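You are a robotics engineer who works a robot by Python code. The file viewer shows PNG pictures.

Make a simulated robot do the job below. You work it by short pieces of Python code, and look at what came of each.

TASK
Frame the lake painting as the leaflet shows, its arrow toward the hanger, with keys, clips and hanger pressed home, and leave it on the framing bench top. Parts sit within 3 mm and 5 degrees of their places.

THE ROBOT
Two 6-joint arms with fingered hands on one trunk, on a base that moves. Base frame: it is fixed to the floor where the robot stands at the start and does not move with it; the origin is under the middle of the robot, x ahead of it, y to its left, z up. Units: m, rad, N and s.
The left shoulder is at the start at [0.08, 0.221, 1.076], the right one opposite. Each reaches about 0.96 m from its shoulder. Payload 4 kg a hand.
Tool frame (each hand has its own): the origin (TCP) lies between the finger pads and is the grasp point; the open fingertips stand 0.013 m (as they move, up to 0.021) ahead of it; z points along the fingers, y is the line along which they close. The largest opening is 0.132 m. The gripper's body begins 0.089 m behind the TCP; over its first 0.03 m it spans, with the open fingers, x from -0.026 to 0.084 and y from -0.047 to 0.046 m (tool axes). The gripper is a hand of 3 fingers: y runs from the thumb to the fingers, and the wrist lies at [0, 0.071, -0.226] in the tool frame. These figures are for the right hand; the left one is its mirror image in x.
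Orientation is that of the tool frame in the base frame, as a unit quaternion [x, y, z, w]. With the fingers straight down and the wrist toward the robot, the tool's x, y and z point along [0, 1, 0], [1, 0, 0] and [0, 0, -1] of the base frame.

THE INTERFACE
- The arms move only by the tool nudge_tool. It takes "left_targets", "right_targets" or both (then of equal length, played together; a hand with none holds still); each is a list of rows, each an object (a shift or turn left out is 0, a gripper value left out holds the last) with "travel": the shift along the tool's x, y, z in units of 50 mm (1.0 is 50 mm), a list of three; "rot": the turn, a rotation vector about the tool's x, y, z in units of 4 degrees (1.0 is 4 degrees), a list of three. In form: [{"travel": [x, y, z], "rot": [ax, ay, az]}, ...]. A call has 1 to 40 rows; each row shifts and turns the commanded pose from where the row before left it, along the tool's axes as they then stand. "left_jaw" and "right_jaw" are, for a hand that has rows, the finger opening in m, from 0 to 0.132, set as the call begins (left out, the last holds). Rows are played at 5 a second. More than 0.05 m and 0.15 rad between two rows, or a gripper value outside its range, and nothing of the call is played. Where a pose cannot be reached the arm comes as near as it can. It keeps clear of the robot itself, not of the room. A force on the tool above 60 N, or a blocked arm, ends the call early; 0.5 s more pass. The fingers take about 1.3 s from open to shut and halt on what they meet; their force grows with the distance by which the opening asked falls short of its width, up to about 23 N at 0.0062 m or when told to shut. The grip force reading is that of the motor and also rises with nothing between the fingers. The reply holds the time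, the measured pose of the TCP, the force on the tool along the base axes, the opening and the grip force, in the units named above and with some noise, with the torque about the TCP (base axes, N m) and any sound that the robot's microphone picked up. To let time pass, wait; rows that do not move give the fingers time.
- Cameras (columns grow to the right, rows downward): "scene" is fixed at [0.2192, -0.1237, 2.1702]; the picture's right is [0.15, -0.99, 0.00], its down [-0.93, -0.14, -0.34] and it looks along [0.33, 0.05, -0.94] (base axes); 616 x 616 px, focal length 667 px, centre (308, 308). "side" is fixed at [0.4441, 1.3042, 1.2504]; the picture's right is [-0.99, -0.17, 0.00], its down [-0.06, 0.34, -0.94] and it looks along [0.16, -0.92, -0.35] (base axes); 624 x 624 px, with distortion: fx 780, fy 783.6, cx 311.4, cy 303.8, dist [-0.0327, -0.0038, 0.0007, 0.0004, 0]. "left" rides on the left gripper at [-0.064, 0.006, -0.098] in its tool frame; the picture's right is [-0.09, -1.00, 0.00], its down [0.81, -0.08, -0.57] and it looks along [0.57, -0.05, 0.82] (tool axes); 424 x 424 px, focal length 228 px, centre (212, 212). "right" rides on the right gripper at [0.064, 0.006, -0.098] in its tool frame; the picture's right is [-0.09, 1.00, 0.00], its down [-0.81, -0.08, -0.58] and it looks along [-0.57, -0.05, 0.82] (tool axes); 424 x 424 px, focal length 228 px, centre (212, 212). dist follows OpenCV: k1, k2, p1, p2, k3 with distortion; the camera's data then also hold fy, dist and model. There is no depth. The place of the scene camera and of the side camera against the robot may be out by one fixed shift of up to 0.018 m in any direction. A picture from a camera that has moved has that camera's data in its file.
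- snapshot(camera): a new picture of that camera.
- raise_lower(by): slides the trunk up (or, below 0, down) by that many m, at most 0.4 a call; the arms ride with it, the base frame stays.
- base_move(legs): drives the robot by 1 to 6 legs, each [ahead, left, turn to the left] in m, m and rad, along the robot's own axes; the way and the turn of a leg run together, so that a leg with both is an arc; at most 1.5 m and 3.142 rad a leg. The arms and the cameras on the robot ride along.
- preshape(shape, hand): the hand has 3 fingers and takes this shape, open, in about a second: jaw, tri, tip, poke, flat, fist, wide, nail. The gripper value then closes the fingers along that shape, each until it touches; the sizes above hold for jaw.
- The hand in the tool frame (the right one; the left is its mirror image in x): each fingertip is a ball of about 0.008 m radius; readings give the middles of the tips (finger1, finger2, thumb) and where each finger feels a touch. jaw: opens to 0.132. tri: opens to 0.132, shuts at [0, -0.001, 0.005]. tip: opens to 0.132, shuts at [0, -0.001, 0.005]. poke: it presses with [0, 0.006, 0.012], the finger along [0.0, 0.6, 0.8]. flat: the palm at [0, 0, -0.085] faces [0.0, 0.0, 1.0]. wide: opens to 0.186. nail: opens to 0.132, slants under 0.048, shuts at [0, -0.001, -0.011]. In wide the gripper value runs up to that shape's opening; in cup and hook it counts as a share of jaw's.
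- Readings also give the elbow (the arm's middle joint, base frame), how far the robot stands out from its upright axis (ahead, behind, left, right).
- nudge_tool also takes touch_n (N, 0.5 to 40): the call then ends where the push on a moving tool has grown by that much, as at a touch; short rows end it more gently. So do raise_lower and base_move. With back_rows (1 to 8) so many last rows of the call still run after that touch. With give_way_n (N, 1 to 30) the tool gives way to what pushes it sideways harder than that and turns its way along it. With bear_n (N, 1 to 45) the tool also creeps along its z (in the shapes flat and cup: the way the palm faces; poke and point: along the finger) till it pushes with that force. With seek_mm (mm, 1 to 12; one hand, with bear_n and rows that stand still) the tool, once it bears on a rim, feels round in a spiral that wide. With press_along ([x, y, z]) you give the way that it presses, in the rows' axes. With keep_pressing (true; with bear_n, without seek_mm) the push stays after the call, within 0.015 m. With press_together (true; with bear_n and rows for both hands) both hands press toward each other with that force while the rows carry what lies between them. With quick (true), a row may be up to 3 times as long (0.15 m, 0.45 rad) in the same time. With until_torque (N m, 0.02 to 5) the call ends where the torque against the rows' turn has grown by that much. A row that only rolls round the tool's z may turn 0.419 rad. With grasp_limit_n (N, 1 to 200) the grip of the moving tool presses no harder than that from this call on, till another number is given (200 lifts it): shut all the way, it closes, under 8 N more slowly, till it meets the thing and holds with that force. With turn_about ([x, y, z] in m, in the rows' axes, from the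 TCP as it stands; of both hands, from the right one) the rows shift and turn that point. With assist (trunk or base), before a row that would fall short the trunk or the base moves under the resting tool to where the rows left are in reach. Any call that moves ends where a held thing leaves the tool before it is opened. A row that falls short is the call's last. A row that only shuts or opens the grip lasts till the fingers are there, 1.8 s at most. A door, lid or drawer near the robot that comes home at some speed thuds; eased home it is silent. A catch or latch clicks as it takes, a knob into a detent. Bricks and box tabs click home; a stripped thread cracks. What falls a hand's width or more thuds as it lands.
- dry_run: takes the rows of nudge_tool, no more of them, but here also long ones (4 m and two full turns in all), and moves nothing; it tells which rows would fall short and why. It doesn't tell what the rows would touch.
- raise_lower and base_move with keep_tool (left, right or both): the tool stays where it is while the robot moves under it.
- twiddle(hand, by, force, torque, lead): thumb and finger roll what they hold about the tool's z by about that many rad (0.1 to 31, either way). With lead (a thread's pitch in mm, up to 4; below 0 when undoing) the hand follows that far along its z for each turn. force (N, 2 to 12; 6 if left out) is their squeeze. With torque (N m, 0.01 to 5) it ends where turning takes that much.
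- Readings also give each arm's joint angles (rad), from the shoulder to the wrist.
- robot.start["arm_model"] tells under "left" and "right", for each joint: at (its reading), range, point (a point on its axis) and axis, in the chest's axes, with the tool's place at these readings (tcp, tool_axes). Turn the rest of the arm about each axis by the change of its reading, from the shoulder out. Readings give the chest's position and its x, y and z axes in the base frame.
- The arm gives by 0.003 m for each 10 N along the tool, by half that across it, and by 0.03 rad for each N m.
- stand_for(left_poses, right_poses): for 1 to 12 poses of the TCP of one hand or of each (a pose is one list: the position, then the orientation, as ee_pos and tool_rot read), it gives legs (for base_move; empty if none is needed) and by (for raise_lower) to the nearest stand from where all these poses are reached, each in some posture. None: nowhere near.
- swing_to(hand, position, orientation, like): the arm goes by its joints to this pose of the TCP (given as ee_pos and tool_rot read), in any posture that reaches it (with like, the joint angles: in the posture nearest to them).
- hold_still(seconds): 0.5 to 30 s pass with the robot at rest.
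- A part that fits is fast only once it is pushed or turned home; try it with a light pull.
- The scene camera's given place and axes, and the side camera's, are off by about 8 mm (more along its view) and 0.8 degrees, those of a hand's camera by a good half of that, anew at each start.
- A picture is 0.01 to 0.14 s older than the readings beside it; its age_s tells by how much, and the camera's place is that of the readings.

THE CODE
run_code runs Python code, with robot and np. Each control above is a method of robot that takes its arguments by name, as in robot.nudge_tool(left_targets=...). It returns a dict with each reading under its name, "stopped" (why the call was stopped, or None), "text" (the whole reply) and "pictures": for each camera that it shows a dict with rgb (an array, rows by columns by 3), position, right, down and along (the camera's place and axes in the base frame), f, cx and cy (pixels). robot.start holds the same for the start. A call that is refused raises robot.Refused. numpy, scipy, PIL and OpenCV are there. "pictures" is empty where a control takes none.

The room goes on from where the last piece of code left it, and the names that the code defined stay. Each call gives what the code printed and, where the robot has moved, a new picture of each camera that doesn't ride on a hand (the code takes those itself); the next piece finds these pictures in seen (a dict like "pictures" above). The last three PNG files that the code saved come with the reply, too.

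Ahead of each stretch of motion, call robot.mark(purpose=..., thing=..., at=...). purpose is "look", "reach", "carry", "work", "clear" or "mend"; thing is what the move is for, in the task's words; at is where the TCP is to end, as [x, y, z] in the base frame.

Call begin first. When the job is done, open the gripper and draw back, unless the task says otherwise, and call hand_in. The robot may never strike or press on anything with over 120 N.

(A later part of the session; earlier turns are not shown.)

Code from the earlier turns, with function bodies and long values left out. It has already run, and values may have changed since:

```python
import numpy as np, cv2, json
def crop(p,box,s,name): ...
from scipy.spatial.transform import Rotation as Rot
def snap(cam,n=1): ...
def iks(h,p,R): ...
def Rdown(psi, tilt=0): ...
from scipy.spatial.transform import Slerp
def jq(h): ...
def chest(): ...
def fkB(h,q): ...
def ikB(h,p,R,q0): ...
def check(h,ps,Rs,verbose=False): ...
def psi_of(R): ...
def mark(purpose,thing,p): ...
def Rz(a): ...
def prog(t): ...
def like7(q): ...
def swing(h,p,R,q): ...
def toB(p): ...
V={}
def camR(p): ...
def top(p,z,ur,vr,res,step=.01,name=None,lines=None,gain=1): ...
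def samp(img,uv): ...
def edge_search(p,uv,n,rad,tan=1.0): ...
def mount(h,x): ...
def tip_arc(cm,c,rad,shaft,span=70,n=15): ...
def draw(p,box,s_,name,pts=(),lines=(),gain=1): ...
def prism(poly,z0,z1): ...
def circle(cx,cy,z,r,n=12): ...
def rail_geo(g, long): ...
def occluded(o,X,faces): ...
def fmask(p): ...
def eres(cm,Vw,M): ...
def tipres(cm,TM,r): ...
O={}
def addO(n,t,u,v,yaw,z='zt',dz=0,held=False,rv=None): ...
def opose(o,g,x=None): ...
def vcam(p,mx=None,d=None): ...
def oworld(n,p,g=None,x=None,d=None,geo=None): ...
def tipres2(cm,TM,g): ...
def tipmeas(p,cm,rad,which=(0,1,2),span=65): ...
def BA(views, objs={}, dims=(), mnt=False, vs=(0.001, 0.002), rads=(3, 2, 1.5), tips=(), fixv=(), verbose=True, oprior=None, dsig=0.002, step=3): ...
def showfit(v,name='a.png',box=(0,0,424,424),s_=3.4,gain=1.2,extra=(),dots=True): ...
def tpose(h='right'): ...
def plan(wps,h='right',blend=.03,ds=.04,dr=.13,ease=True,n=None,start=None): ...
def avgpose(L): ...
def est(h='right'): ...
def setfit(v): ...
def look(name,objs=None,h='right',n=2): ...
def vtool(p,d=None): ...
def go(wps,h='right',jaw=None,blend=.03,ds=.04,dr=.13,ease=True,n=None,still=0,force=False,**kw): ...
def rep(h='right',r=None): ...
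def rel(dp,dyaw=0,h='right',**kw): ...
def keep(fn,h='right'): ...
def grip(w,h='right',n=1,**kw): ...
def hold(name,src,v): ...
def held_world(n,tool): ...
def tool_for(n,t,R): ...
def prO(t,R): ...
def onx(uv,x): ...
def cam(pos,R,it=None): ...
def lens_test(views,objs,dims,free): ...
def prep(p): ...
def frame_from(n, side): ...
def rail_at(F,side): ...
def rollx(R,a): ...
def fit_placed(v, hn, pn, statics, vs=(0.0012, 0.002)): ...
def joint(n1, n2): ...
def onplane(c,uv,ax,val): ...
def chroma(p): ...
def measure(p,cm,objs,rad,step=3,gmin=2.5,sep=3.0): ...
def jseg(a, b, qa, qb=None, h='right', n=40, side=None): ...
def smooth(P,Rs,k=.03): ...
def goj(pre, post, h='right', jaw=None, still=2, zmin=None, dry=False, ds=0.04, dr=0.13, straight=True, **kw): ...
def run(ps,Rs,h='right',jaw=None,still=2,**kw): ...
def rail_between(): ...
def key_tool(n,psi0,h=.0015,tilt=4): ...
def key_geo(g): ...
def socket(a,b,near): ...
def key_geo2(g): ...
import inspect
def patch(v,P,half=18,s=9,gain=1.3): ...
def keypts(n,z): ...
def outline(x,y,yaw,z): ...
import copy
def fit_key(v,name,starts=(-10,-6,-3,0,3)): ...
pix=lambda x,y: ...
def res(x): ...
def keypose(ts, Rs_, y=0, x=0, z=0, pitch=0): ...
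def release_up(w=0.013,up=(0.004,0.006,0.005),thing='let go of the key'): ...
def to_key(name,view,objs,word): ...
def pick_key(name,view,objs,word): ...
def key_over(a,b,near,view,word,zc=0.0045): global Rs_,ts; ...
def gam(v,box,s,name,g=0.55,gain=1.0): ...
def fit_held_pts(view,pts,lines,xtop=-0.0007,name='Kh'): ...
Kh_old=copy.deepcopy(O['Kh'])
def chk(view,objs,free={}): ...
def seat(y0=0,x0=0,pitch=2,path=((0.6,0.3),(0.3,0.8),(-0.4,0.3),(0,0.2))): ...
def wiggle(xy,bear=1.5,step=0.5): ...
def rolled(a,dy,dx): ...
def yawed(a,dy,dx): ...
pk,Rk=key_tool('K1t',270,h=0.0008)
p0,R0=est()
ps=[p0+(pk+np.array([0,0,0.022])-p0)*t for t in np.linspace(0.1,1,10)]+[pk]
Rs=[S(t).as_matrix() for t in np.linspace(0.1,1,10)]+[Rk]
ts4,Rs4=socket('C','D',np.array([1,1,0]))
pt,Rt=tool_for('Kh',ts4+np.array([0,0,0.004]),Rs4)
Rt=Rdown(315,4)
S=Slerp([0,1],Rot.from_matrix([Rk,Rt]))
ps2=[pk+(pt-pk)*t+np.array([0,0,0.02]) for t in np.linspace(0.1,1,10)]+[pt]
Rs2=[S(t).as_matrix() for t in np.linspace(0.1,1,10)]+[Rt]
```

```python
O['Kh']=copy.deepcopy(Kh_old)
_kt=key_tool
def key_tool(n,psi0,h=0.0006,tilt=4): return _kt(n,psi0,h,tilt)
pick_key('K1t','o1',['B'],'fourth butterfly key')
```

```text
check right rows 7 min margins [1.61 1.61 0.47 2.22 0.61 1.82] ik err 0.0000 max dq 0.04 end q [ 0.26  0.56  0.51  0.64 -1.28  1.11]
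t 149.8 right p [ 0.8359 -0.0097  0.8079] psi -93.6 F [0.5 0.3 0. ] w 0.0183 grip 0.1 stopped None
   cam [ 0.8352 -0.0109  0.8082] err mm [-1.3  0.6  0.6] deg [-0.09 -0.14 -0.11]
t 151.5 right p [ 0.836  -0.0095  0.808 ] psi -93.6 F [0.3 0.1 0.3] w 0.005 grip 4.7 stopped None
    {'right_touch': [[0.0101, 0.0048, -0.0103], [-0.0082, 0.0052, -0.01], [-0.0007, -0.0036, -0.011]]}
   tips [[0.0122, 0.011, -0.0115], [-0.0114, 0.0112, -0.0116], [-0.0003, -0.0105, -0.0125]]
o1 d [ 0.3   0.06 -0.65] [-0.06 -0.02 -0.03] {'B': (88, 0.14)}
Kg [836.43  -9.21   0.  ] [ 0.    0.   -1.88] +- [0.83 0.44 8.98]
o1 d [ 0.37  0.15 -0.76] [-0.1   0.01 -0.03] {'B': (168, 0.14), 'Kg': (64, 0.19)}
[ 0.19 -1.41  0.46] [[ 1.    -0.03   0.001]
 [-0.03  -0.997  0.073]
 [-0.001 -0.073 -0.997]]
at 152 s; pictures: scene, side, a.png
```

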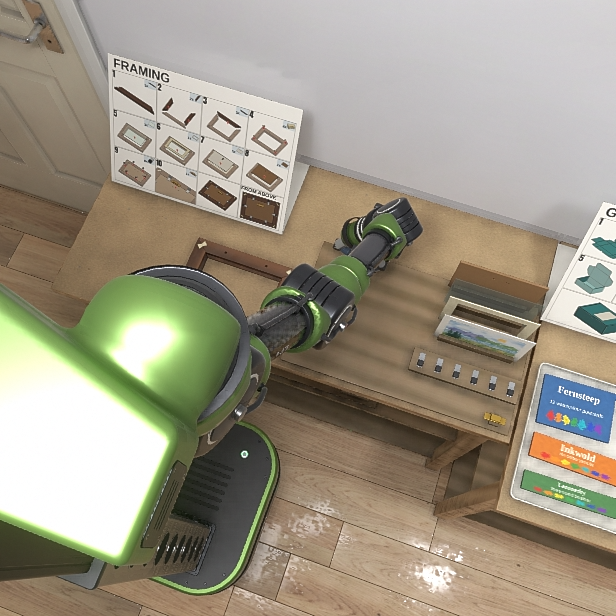

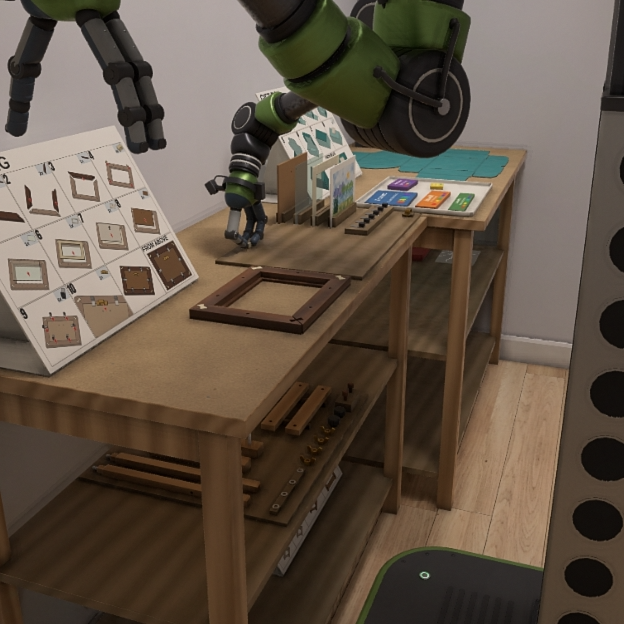

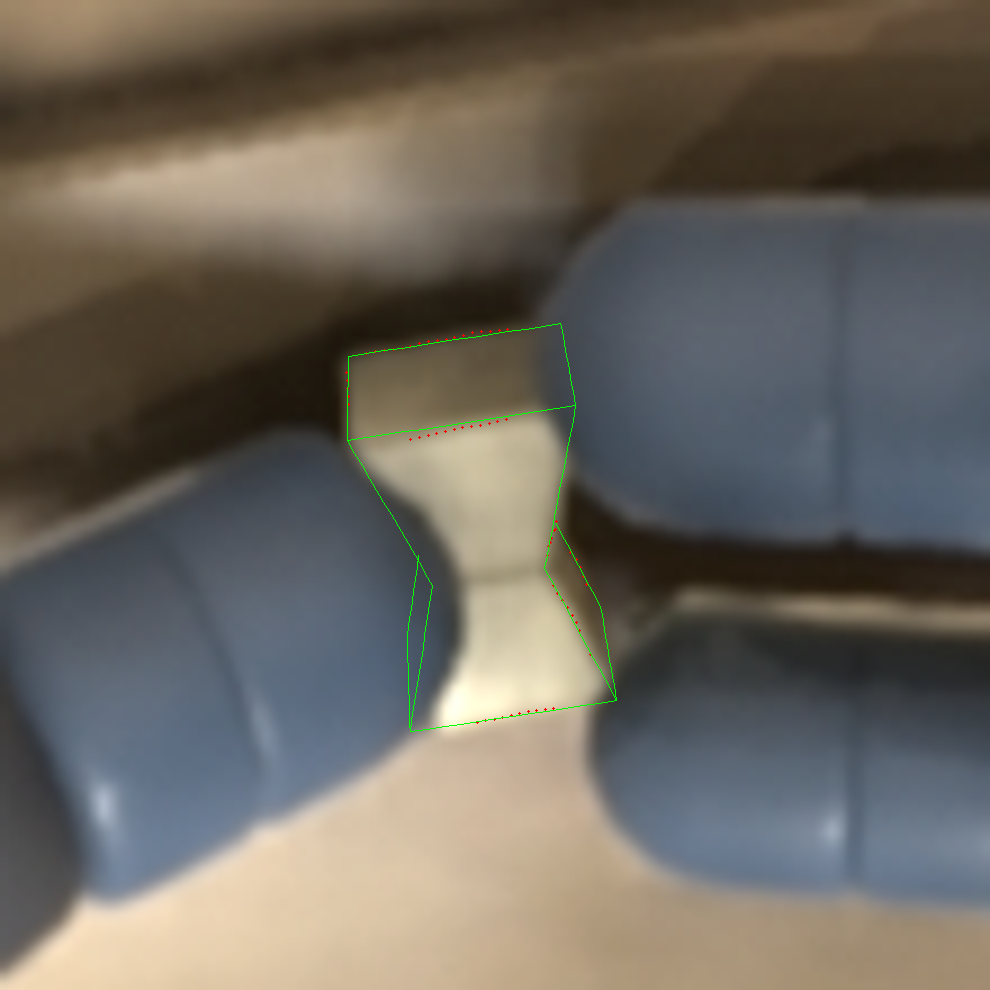

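```python
ts,Rs_=socket('C','D',np.array([1,1,0]))
pt,Rt=tool_for('Kh',ts+np.array([0,0,0.032]),Rs_)
p0,R0=est()
mark('carry','butterfly key to near left corner socket',pt-np.array([0,0,0.033]))
r=go([(p0+np.array([0,0,0.042]),R0),(pt,Rt)],blend=0.025,still=2)
look('o2',['C','D'],n=4)
BA(['o2'],{},vs=(0.001,0.002),step=2,rads=(4,3,2,1.5))
Osave=copy.deepcopy(O)
BA(['o2'],{'C':(0,1,5)},vs=(0.001,0.002),step=2)
setfit('o2')
ts,Rs_=socket('C','D',np.array([1,1,0])); print(np.round(ts*1000,2))
V['o2']['objs']=['C','D','Kh']
showfit('o2','a.png')
showfit('o2','b.png',box=(150,130,260,240),s_=9,gain=1.5)
```

```text
C D gap 1.26 shear -0.82 angle 0.13 d [-1.47 -0.31  0.  ]
check right rows 13 min margins [1.2  1.13 0.49 2.22 0.41 1.58] ik err 0.0000 max dq 0.24 end q [-0.67 -0.01  1.45  0.62 -1.52  1.42]
t 155.4 right p [0.5938 0.3351 0.8523] psi -46.7 F [-0.2 -0.3 -0.1] w 0.0049 grip 3.7 stopped None
    {'right_touch': [[0.01, 0.0055, -0.0099], [-0.0074, 0.0059, -0.0107], [0.0, -0.004, -0.0112]]}
   cam [0.5938 0.336  0.8495] err mm [-0.9  1.6  1.4] deg [ 0.21  0.15 -0.09]
o2 d [-2.42  0.35  2.65] [-0.1  -0.01 -0.03] {'C': (253, 0.15), 'D': (39, 0.25)}
C [673.52 351.19   0.  ] [   0.      0.   -180.04] +- [0.28 0.29 2.64]
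o2 d [-2.58  0.82  2.41] [-0.11 -0.01 -0.  ] {'C': (247, 0.18), 'D': (39, 0.24)}
C D gap 1.51 shear -0.15 angle 0.18 d [-1.18 -0.96  0.  ]
[593.75 335.88 815.55]
at 155 s; pictures: scene, side, a.png, b.png
```

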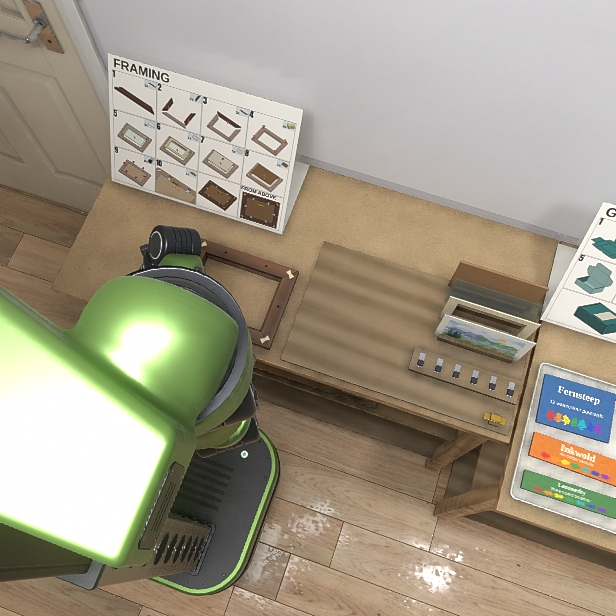

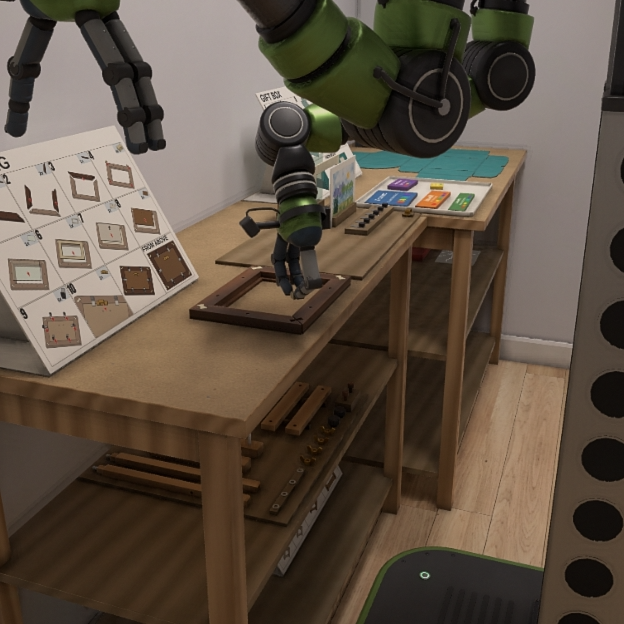

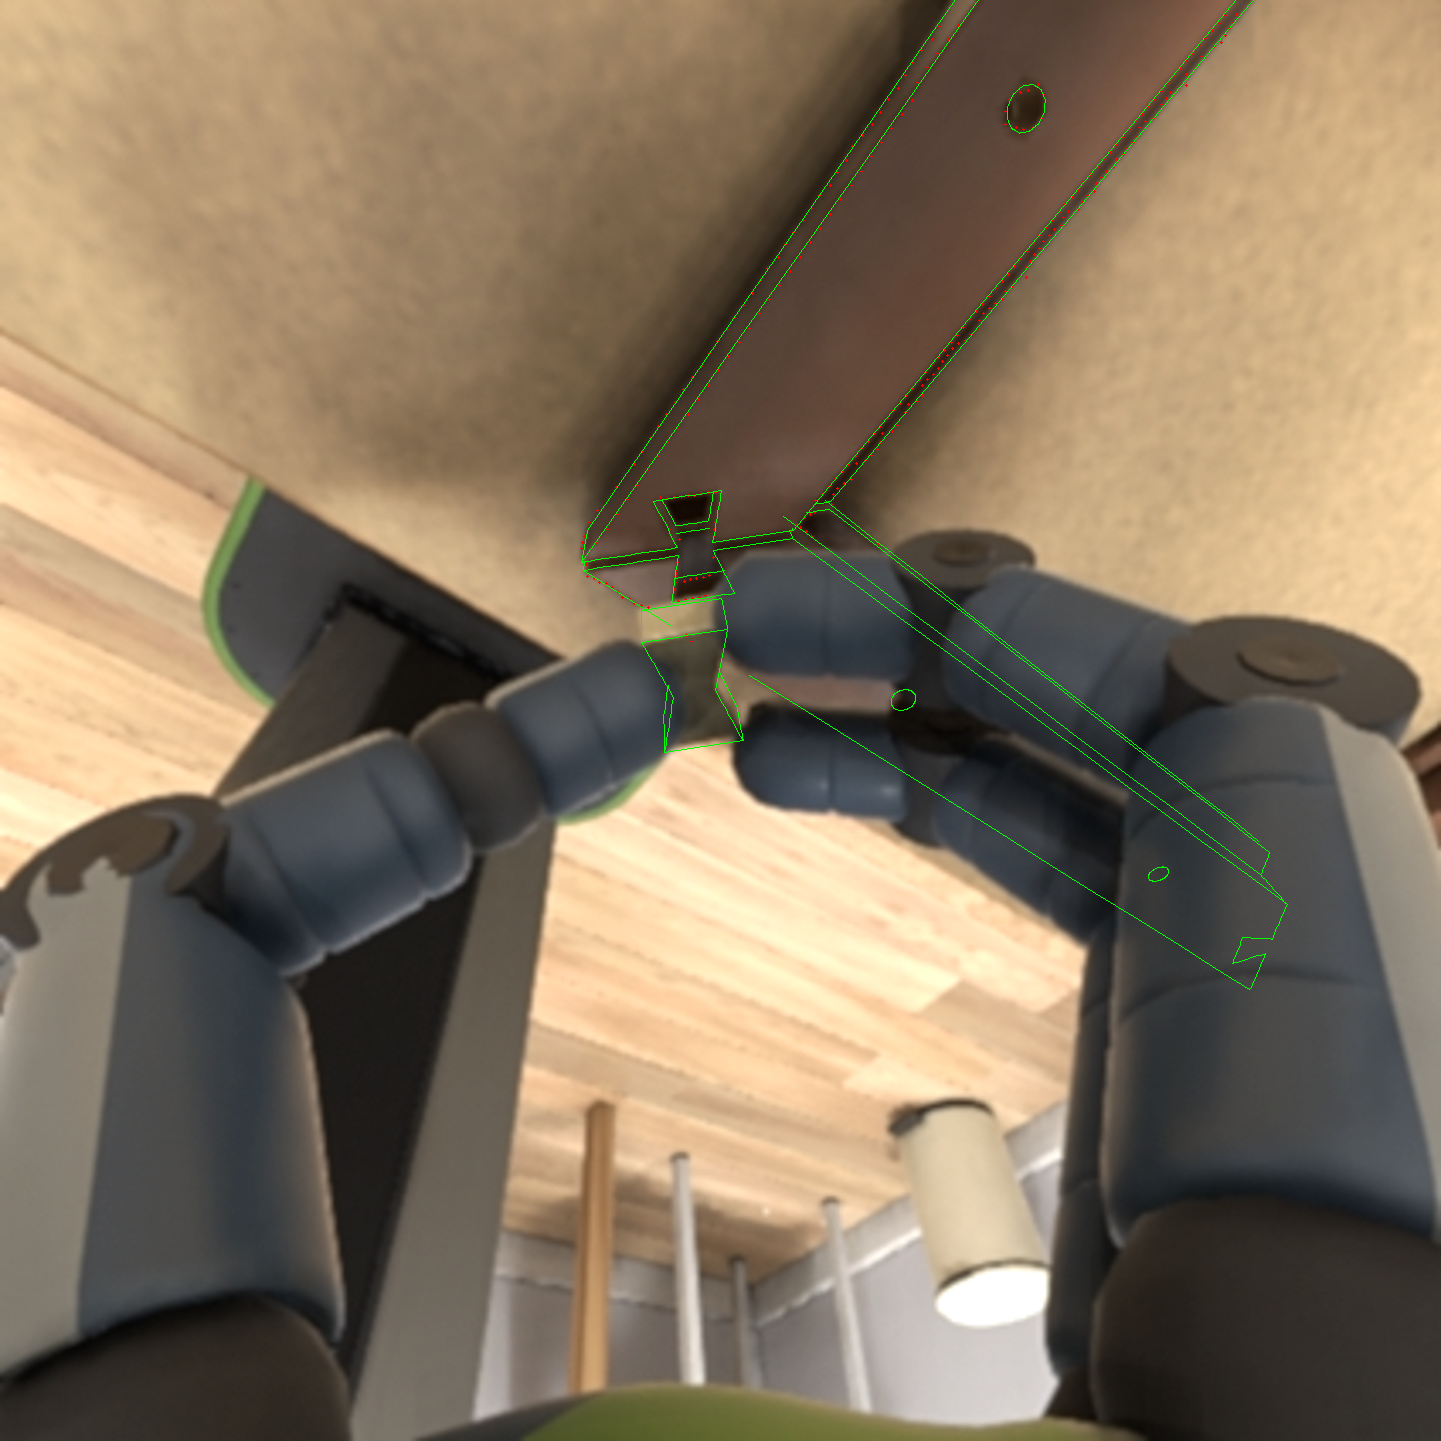

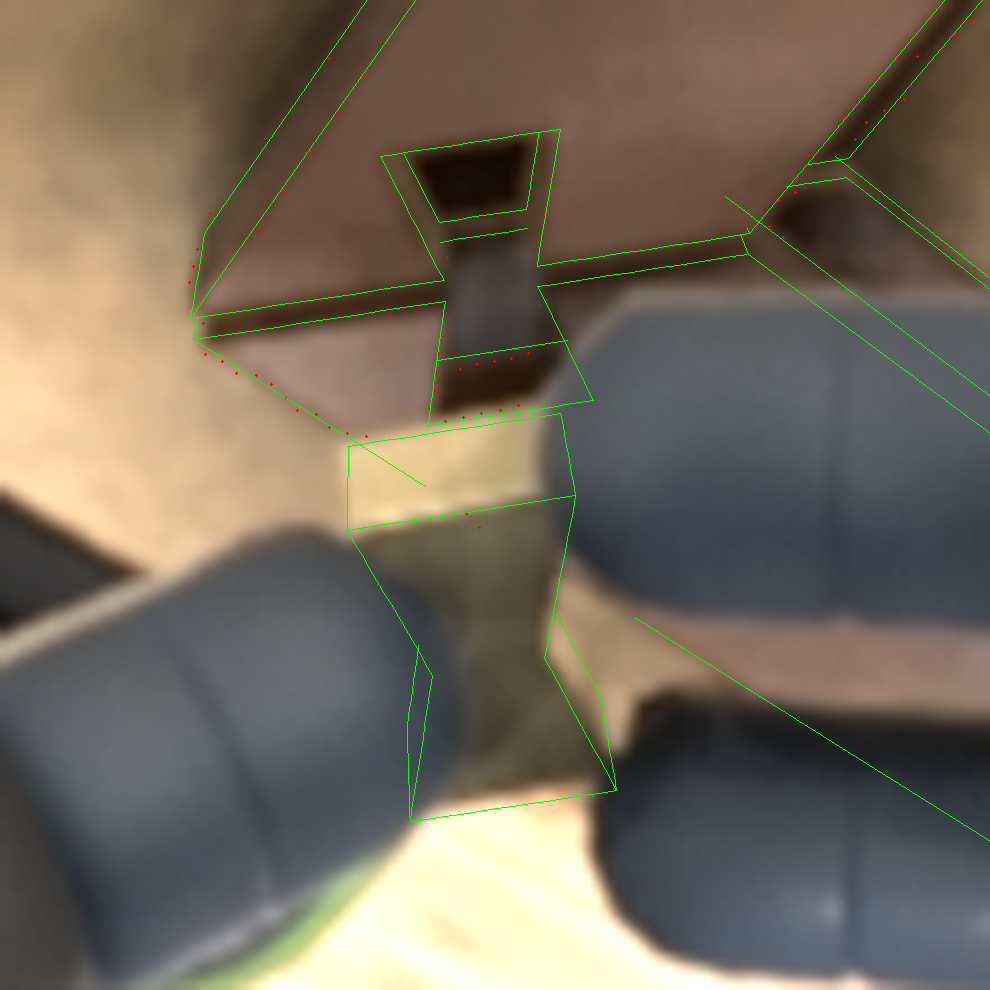

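```python
w0=keypose(ts,Rs_,x=-0.0004,z=0.010,pitch=2.5); w1=keypose(ts,Rs_,x=-0.0004,z=0.002,pitch=2.5)
mark('carry','butterfly key into near left corner socket',w1[0])
r=go([w0,w1],ds=0.012,blend=0.003,still=2)
chk('o3',['C','D'])
showfit('o3','a.png')
```

```text
check right rows 5 min margins [1.2  1.14 1.1  2.22 0.48 1.57] ik err 0.0000 max dq 0.03 end q [-0.66 -0.01  1.36  0.64 -1.42  1.33]
t 156.9 right p [0.5971 0.3325 0.817 ] psi -46.8 F [ 0.   0.2 -0.7] w 0.0049 grip 3.5 stopped None
    {'right_touch': [[0.0097, 0.0044, -0.0099], [-0.0081, 0.0055, -0.009], [-0.0001, -0.0033, -0.0112]]}
   cam [0.5954 0.3324 0.8162] err mm [ 1.1 -2.1 -1.9] deg [0.44 0.21 0.01]
o3 d [ 0.02 -0.19 -0.16] [-0.04 -0.08  0.03] {'C': (195, 0.31), 'D': (54, 0.25)}
[594.2  334.55 816.7 ] yaw 45.09 tilt [ 1.91 -1.76] [-0.53  1.35 -1.08]
at 157 s; pictures: scene, side, b.png, a.png
```

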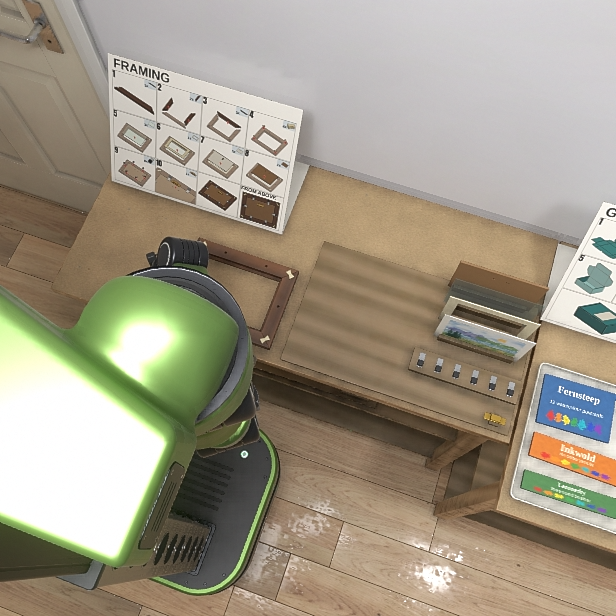

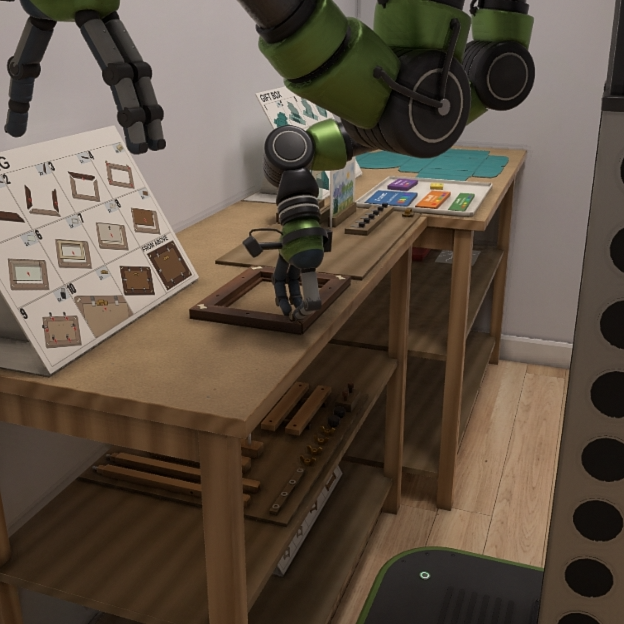

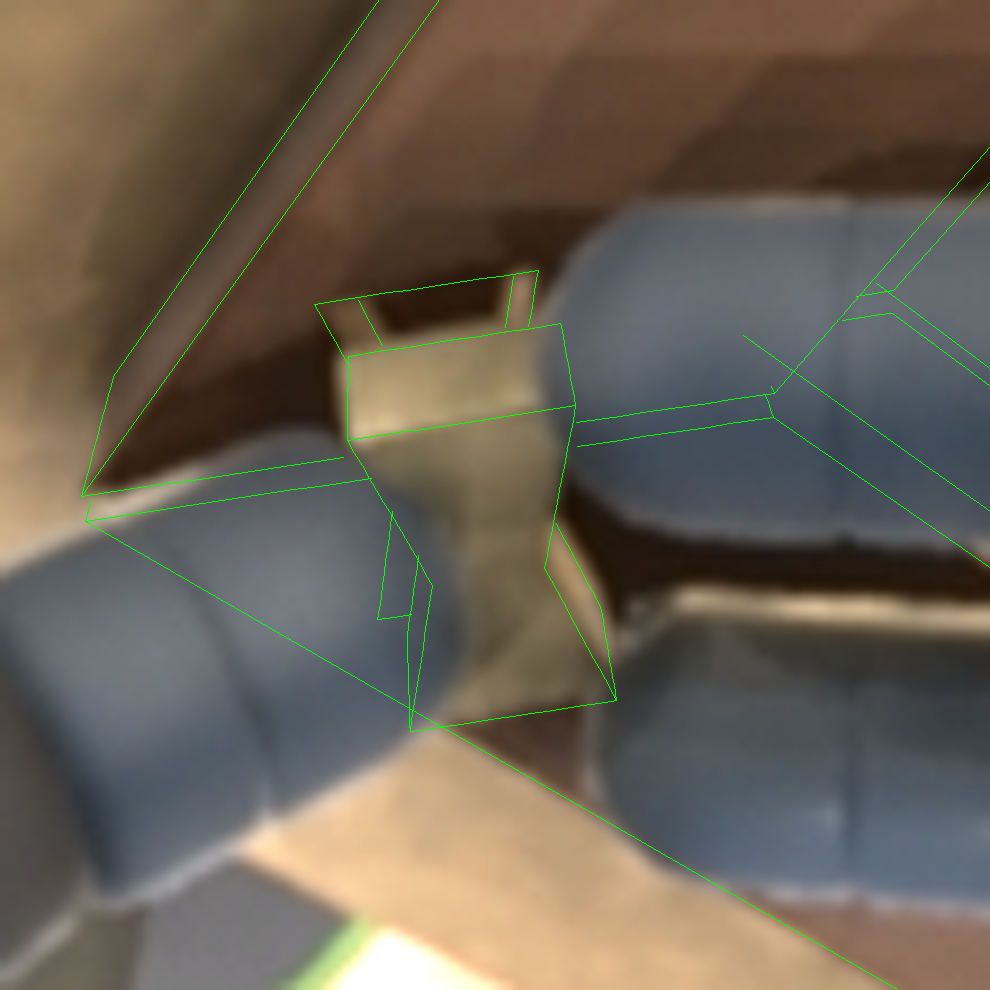

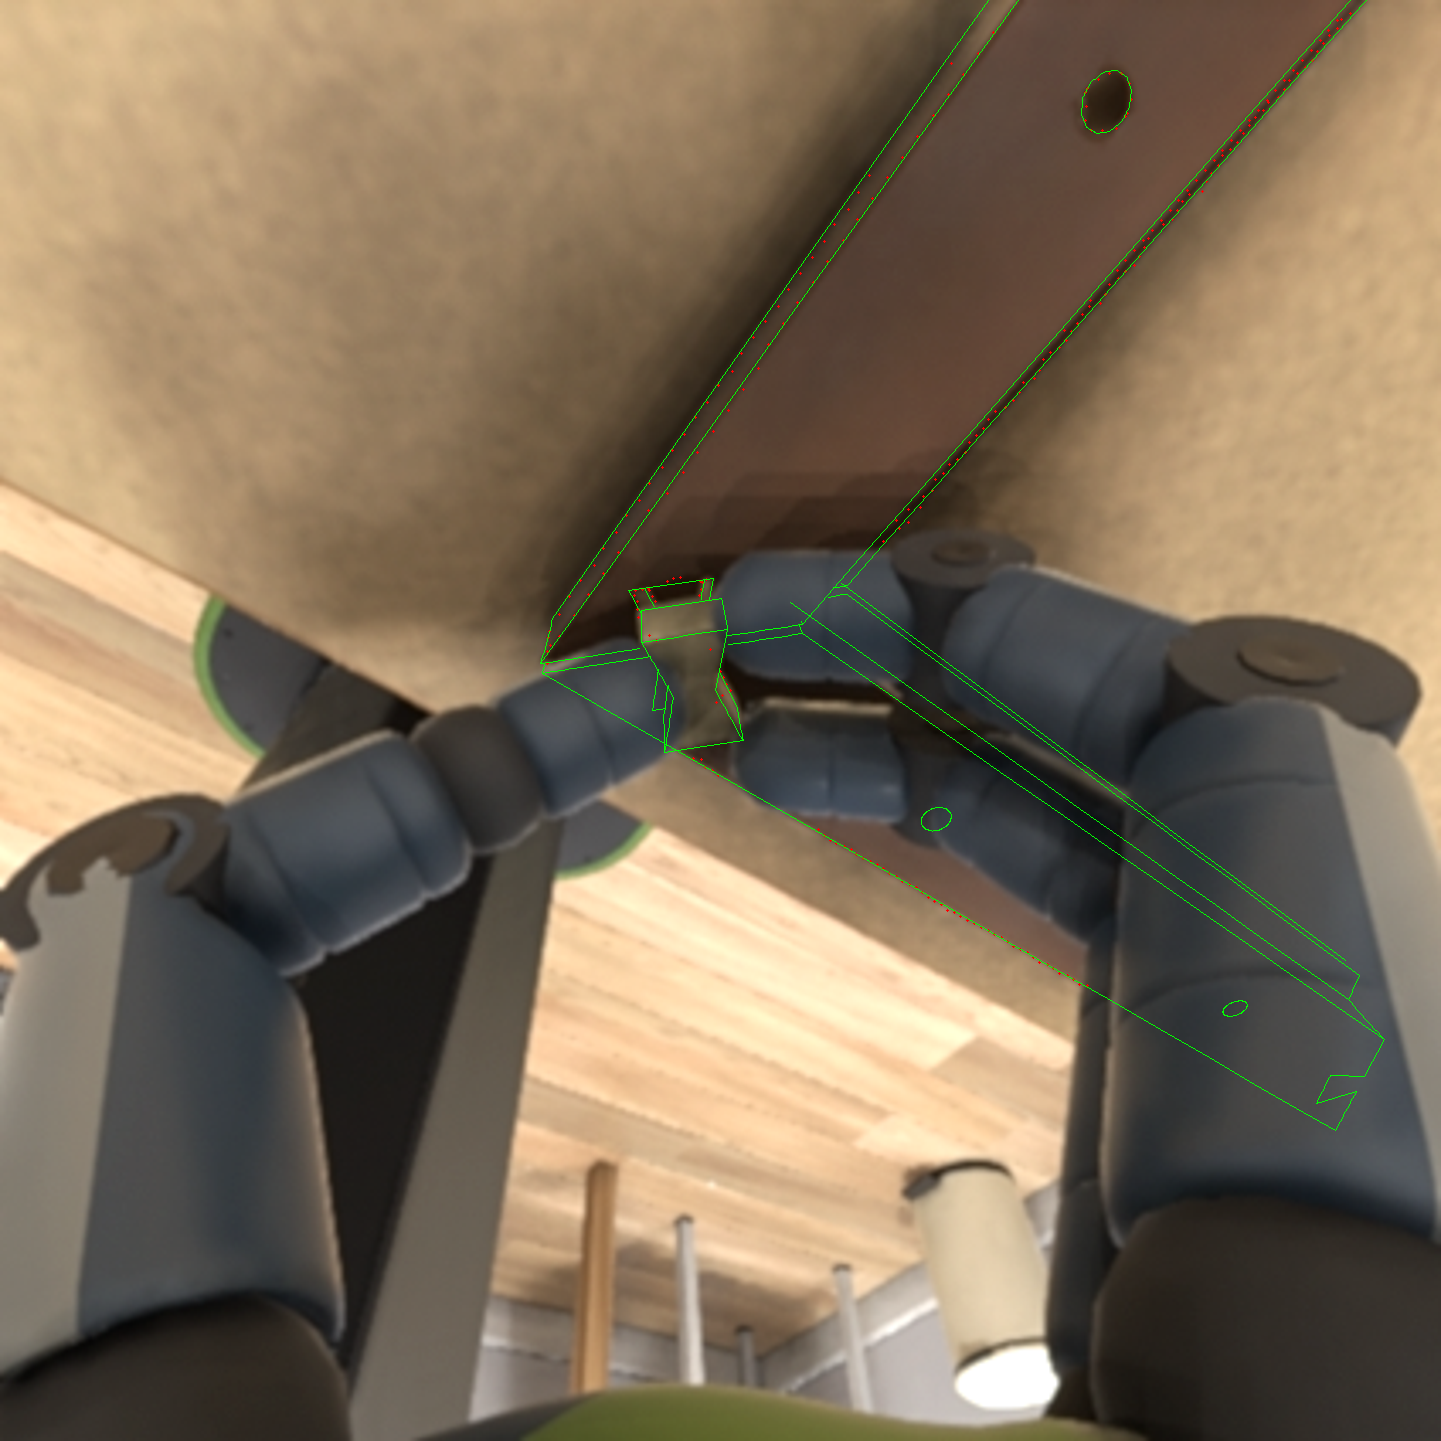

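```python
w1=keypose(ts,Rs_,y=0.0004,x=-0.0004,z=0.0008,pitch=2.5); w2=keypose(ts,Rs_,y=0.0004,x=-0.0004,z=-0.0012,pitch=2.5)
mark('work','set butterfly key into near left socket',w2[0])
r=go([w1,w2],ds=0.001,dr=0.045,blend=0.0,ease=False,touch_n=3,still=1)
chk('o4',['C','D'])
```

```text
check right rows 3 min margins [1.21 1.14 1.21 2.22 0.59 1.67] ik err 0.0000 max dq 0.01 end q [-0.66 -0.01  1.35  0.64 -1.41  1.32]
t 158.0 right p [0.5981 0.3338 0.8157] psi -46.8 F [-0.5 -0.7  0. ] w 0.0049 grip 3.3 stopped None
    {'right_touch': [[0.0104, 0.0059, -0.0098], [-0.008, 0.0055, -0.0103], [-0.0004, -0.0043, -0.0113]]}
   cam [0.5957 0.3346 0.8146] err mm [ 1.2  0.5 -0.3] deg [0.45 0.04 0.  ]
o4 d [-0.45  0.07  0.29] [ 0.02 -0.11  0.04] {'C': (151, 0.25), 'D': (62, 0.26)}
[594.11 335.47 814.65] yaw 45.10 tilt [ 1.97 -1.85] [-0.06  0.48  0.93]
at 158 s; pictures: scene, side, b.png
```

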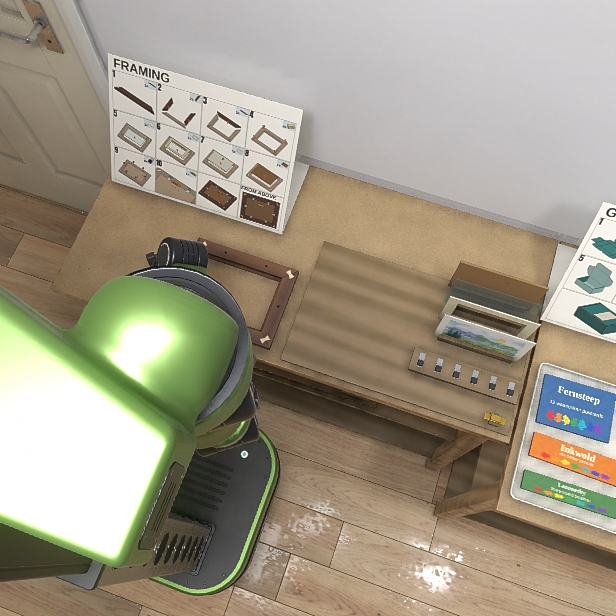

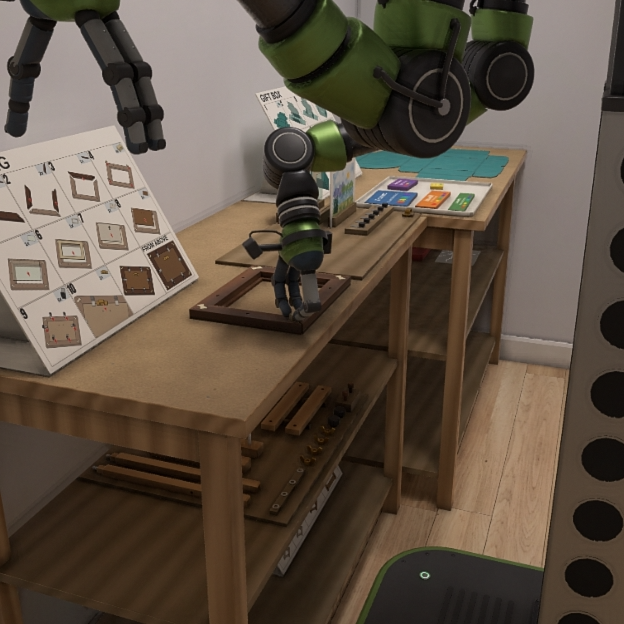

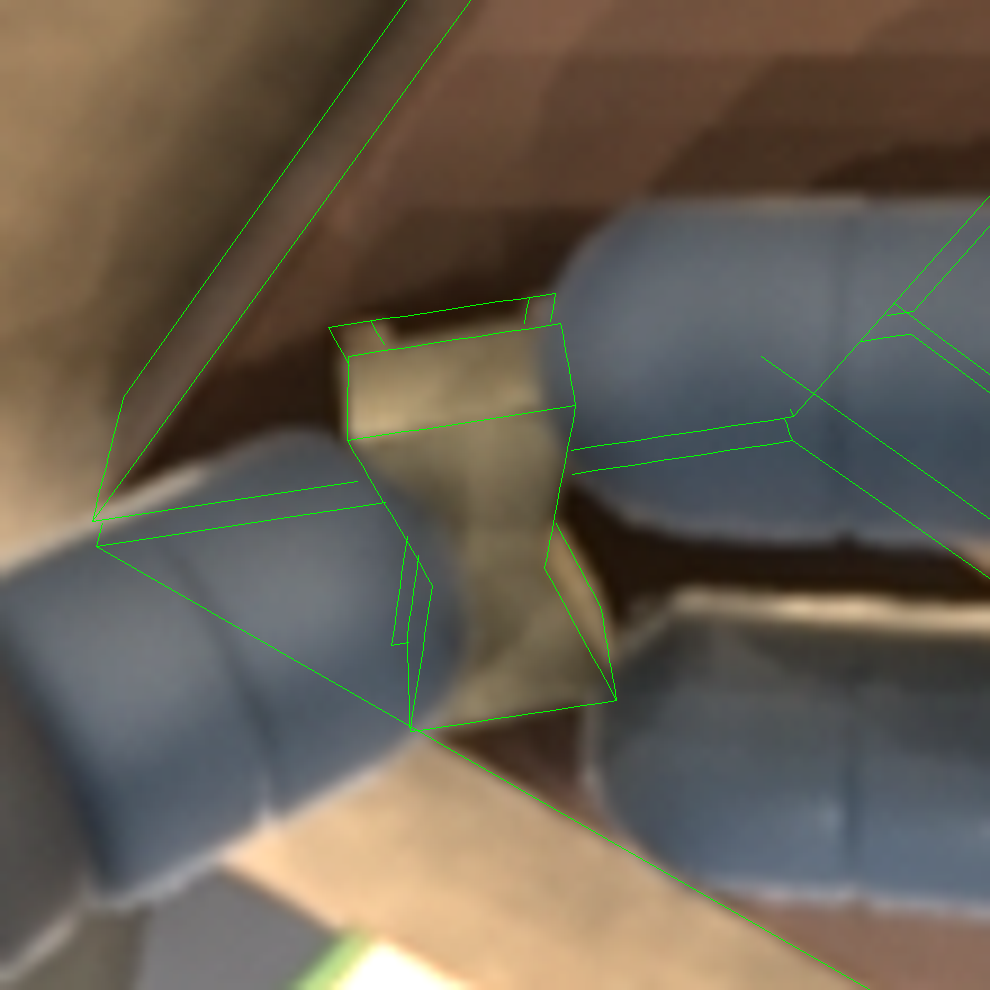

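```python
r=release_up(0.018,up=(0.005,0.010,0.012,0.008))
look('o5',['C','D'],n=4)
BA(['o5'],{'C':(0,1,5)},vs=(0.001,0.002),step=2); setfit('o5'); joint('C','D')
showfit('o5','b.png',box=(150,120,260,230),s_=9,gain=1.5,dots=False)
```

```text
t 160.6 right p [0.5967 0.3354 0.8508] psi -46.9 F [-1.5 -0.1  0.5] w 0.0169 grip 0.1 stopped None
C [673.02 351.89   0.  ] [   0.      0.   -180.07] +- [0.27 0.28 2.51]
o5 d [-0.88  1.24  0.98] [-0.15 -0.02 -0.02] {'C': (277, 0.18), 'D': (54, 0.16)}
C D gap 1.67 shear 0.73 angle 0.20 d [-0.67 -1.7   0.  ]
at 161 s; pictures: scene, side, b.png
```

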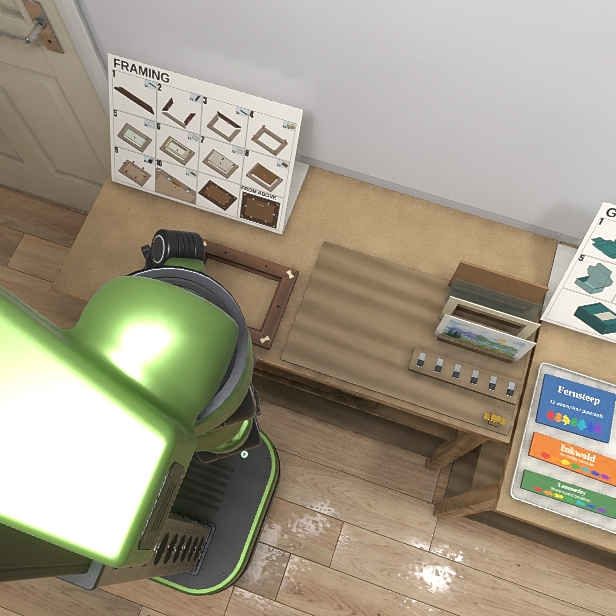

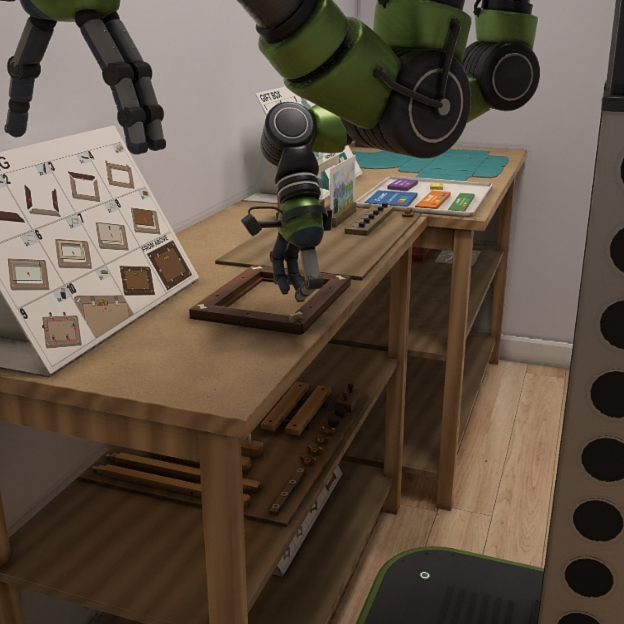

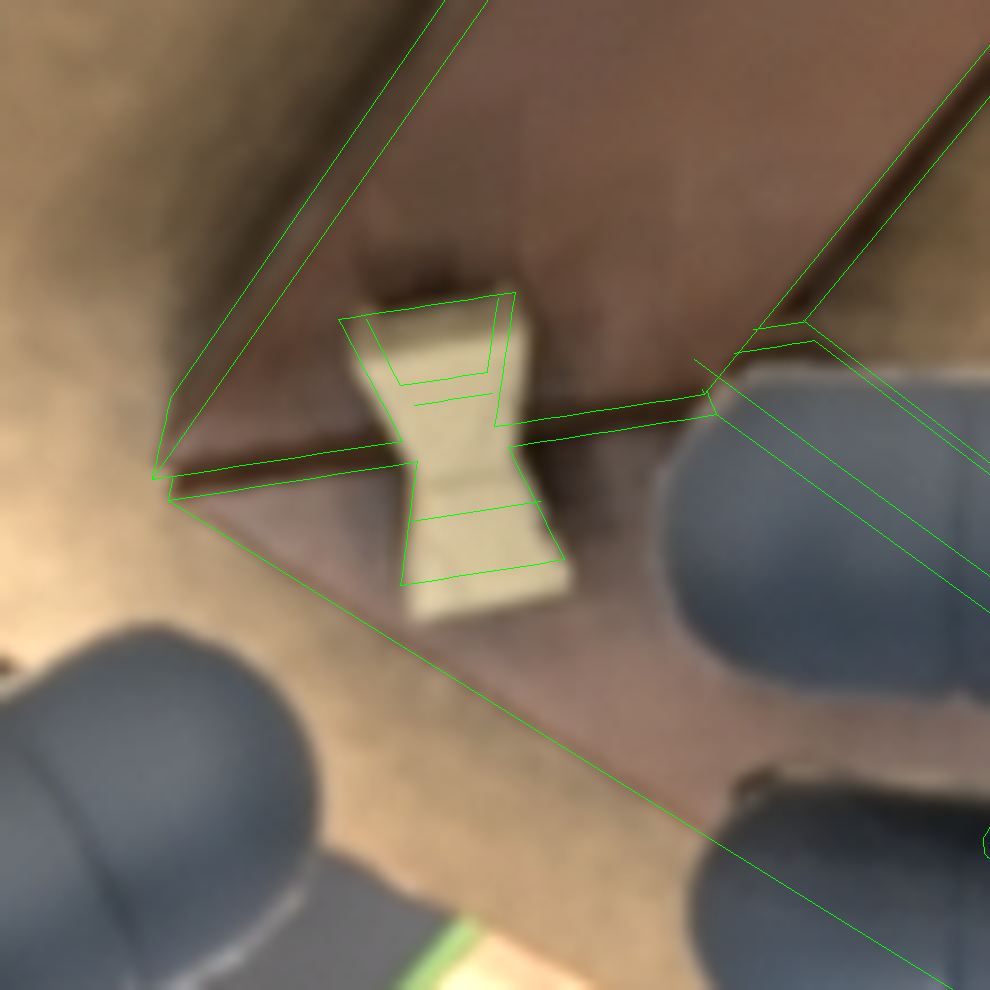

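```python
ts,Rs_=socket('C','D',np.array([1,1,0]))
mark('work','press the four butterfly keys home',ts)
r=keep(lambda: robot.preshape(shape='poke',hand='right'))
print(r['right_fingertips'], r['right_width'])
look('p0',['C','D'],n=4)
BA(['p0'],{},vs=(0.001,0.002),step=2); setfit('p0')
showfit('p0','a.png')
```

```text
C D gap 1.67 shear 0.73 angle 0.20 d [-0.67 -1.7   0.  ]
[[0.0115, 0.0113, -0.0198], [-0.0118, 0.0121, -0.0199], [-0.0002, 0.0249, -0.0114]] 0.0
p0 d [-0.45  0.4   0.32] [-0.11 -0.03 -0.02] {'C': (265, 0.13), 'D': (49, 0.24)}
at 162 s; pictures: scene, side, a.png
```

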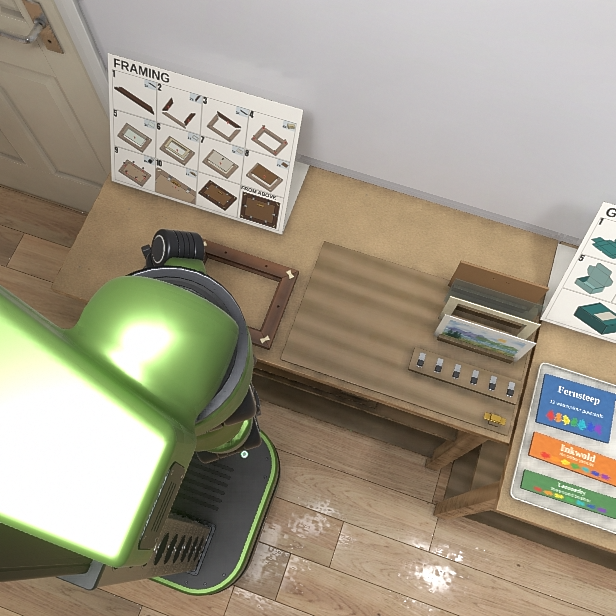

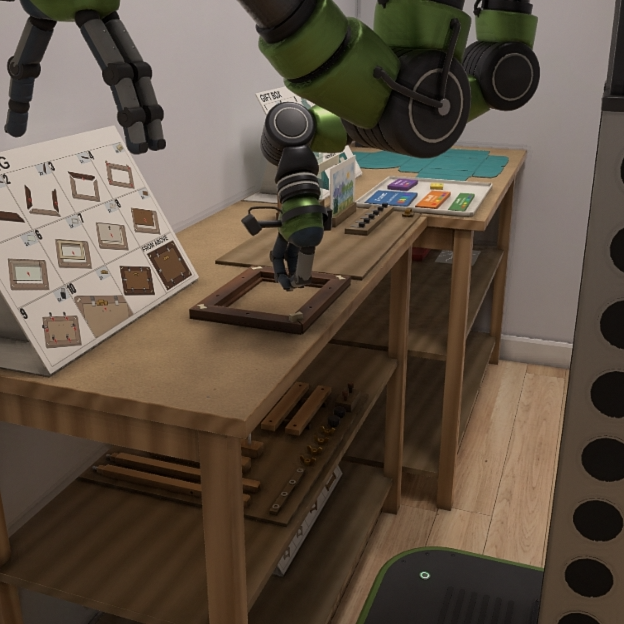

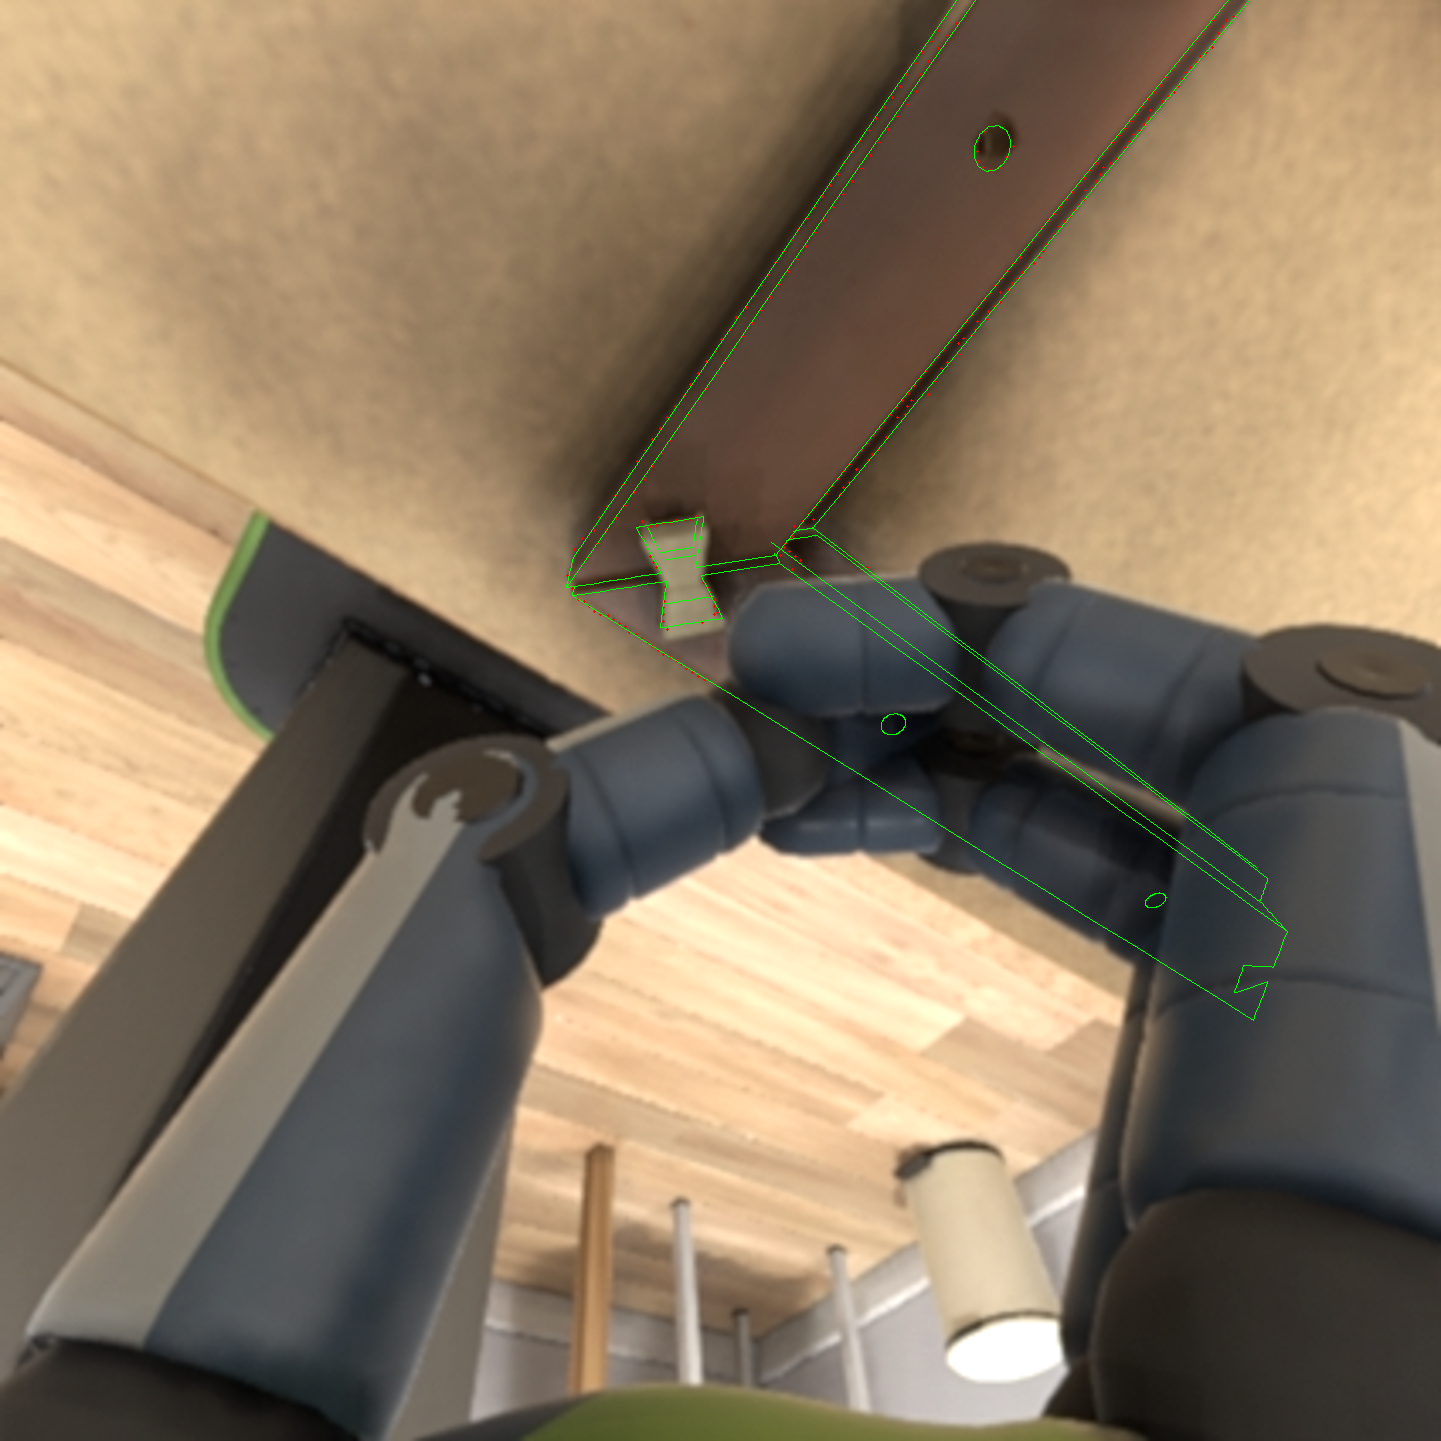

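```python
r=keep(lambda: robot.hold_still(seconds=0.5))
print(r['text'][r['text'].find('right_ee'):])
p=snap('right',2); crop(p,(0,0,424,424),2.4,'a.png')
ps_=snap('side',4); crop(ps_,(240,220,360,340),8,'b.png')
```

```text
right_ee_pos: [0.6468, 0.2229, 0.8507]
right_tool_rot: [0.958, 0.283, 0.032, 0.029]
right_wrist_force: [-0.6, 0.3, 0.2]
right_mean force: [0.08, 0.12, 0.3]
right_torque: [0.0, -0.02, 0.02]
right_width: 0.0
right_finger_force: 0.0
right_shape: poke
right_fingertips: [[0.012, 0.0132, -0.0225], [-0.0117, 0.0128, -0.022], [0.0004, 0.0261, -0.0129]]
right_joint angles: [-0.658, -0.035, 0.0, 1.491, 0.627, -1.497, 1.395]
right_elbow: [0.3672, 0.0191, 1.1585]
trunk travel left (down, up): [-0.787, 0.053]
robot x, y, heading: [0.3082, 0.2382, -0.184]
stands out: [0.446, 0.29, 0.585, 0.32]
chest position: [0.3099, 0.2391, 1.5347]
chest axes: [[0.9832, -0.1826, -0.0014], [0.1825, 0.9832, -0.001], [0.0016, 0.0008, 1.0]]
at 163 s; pictures: scene, side, a.png, b.png
```

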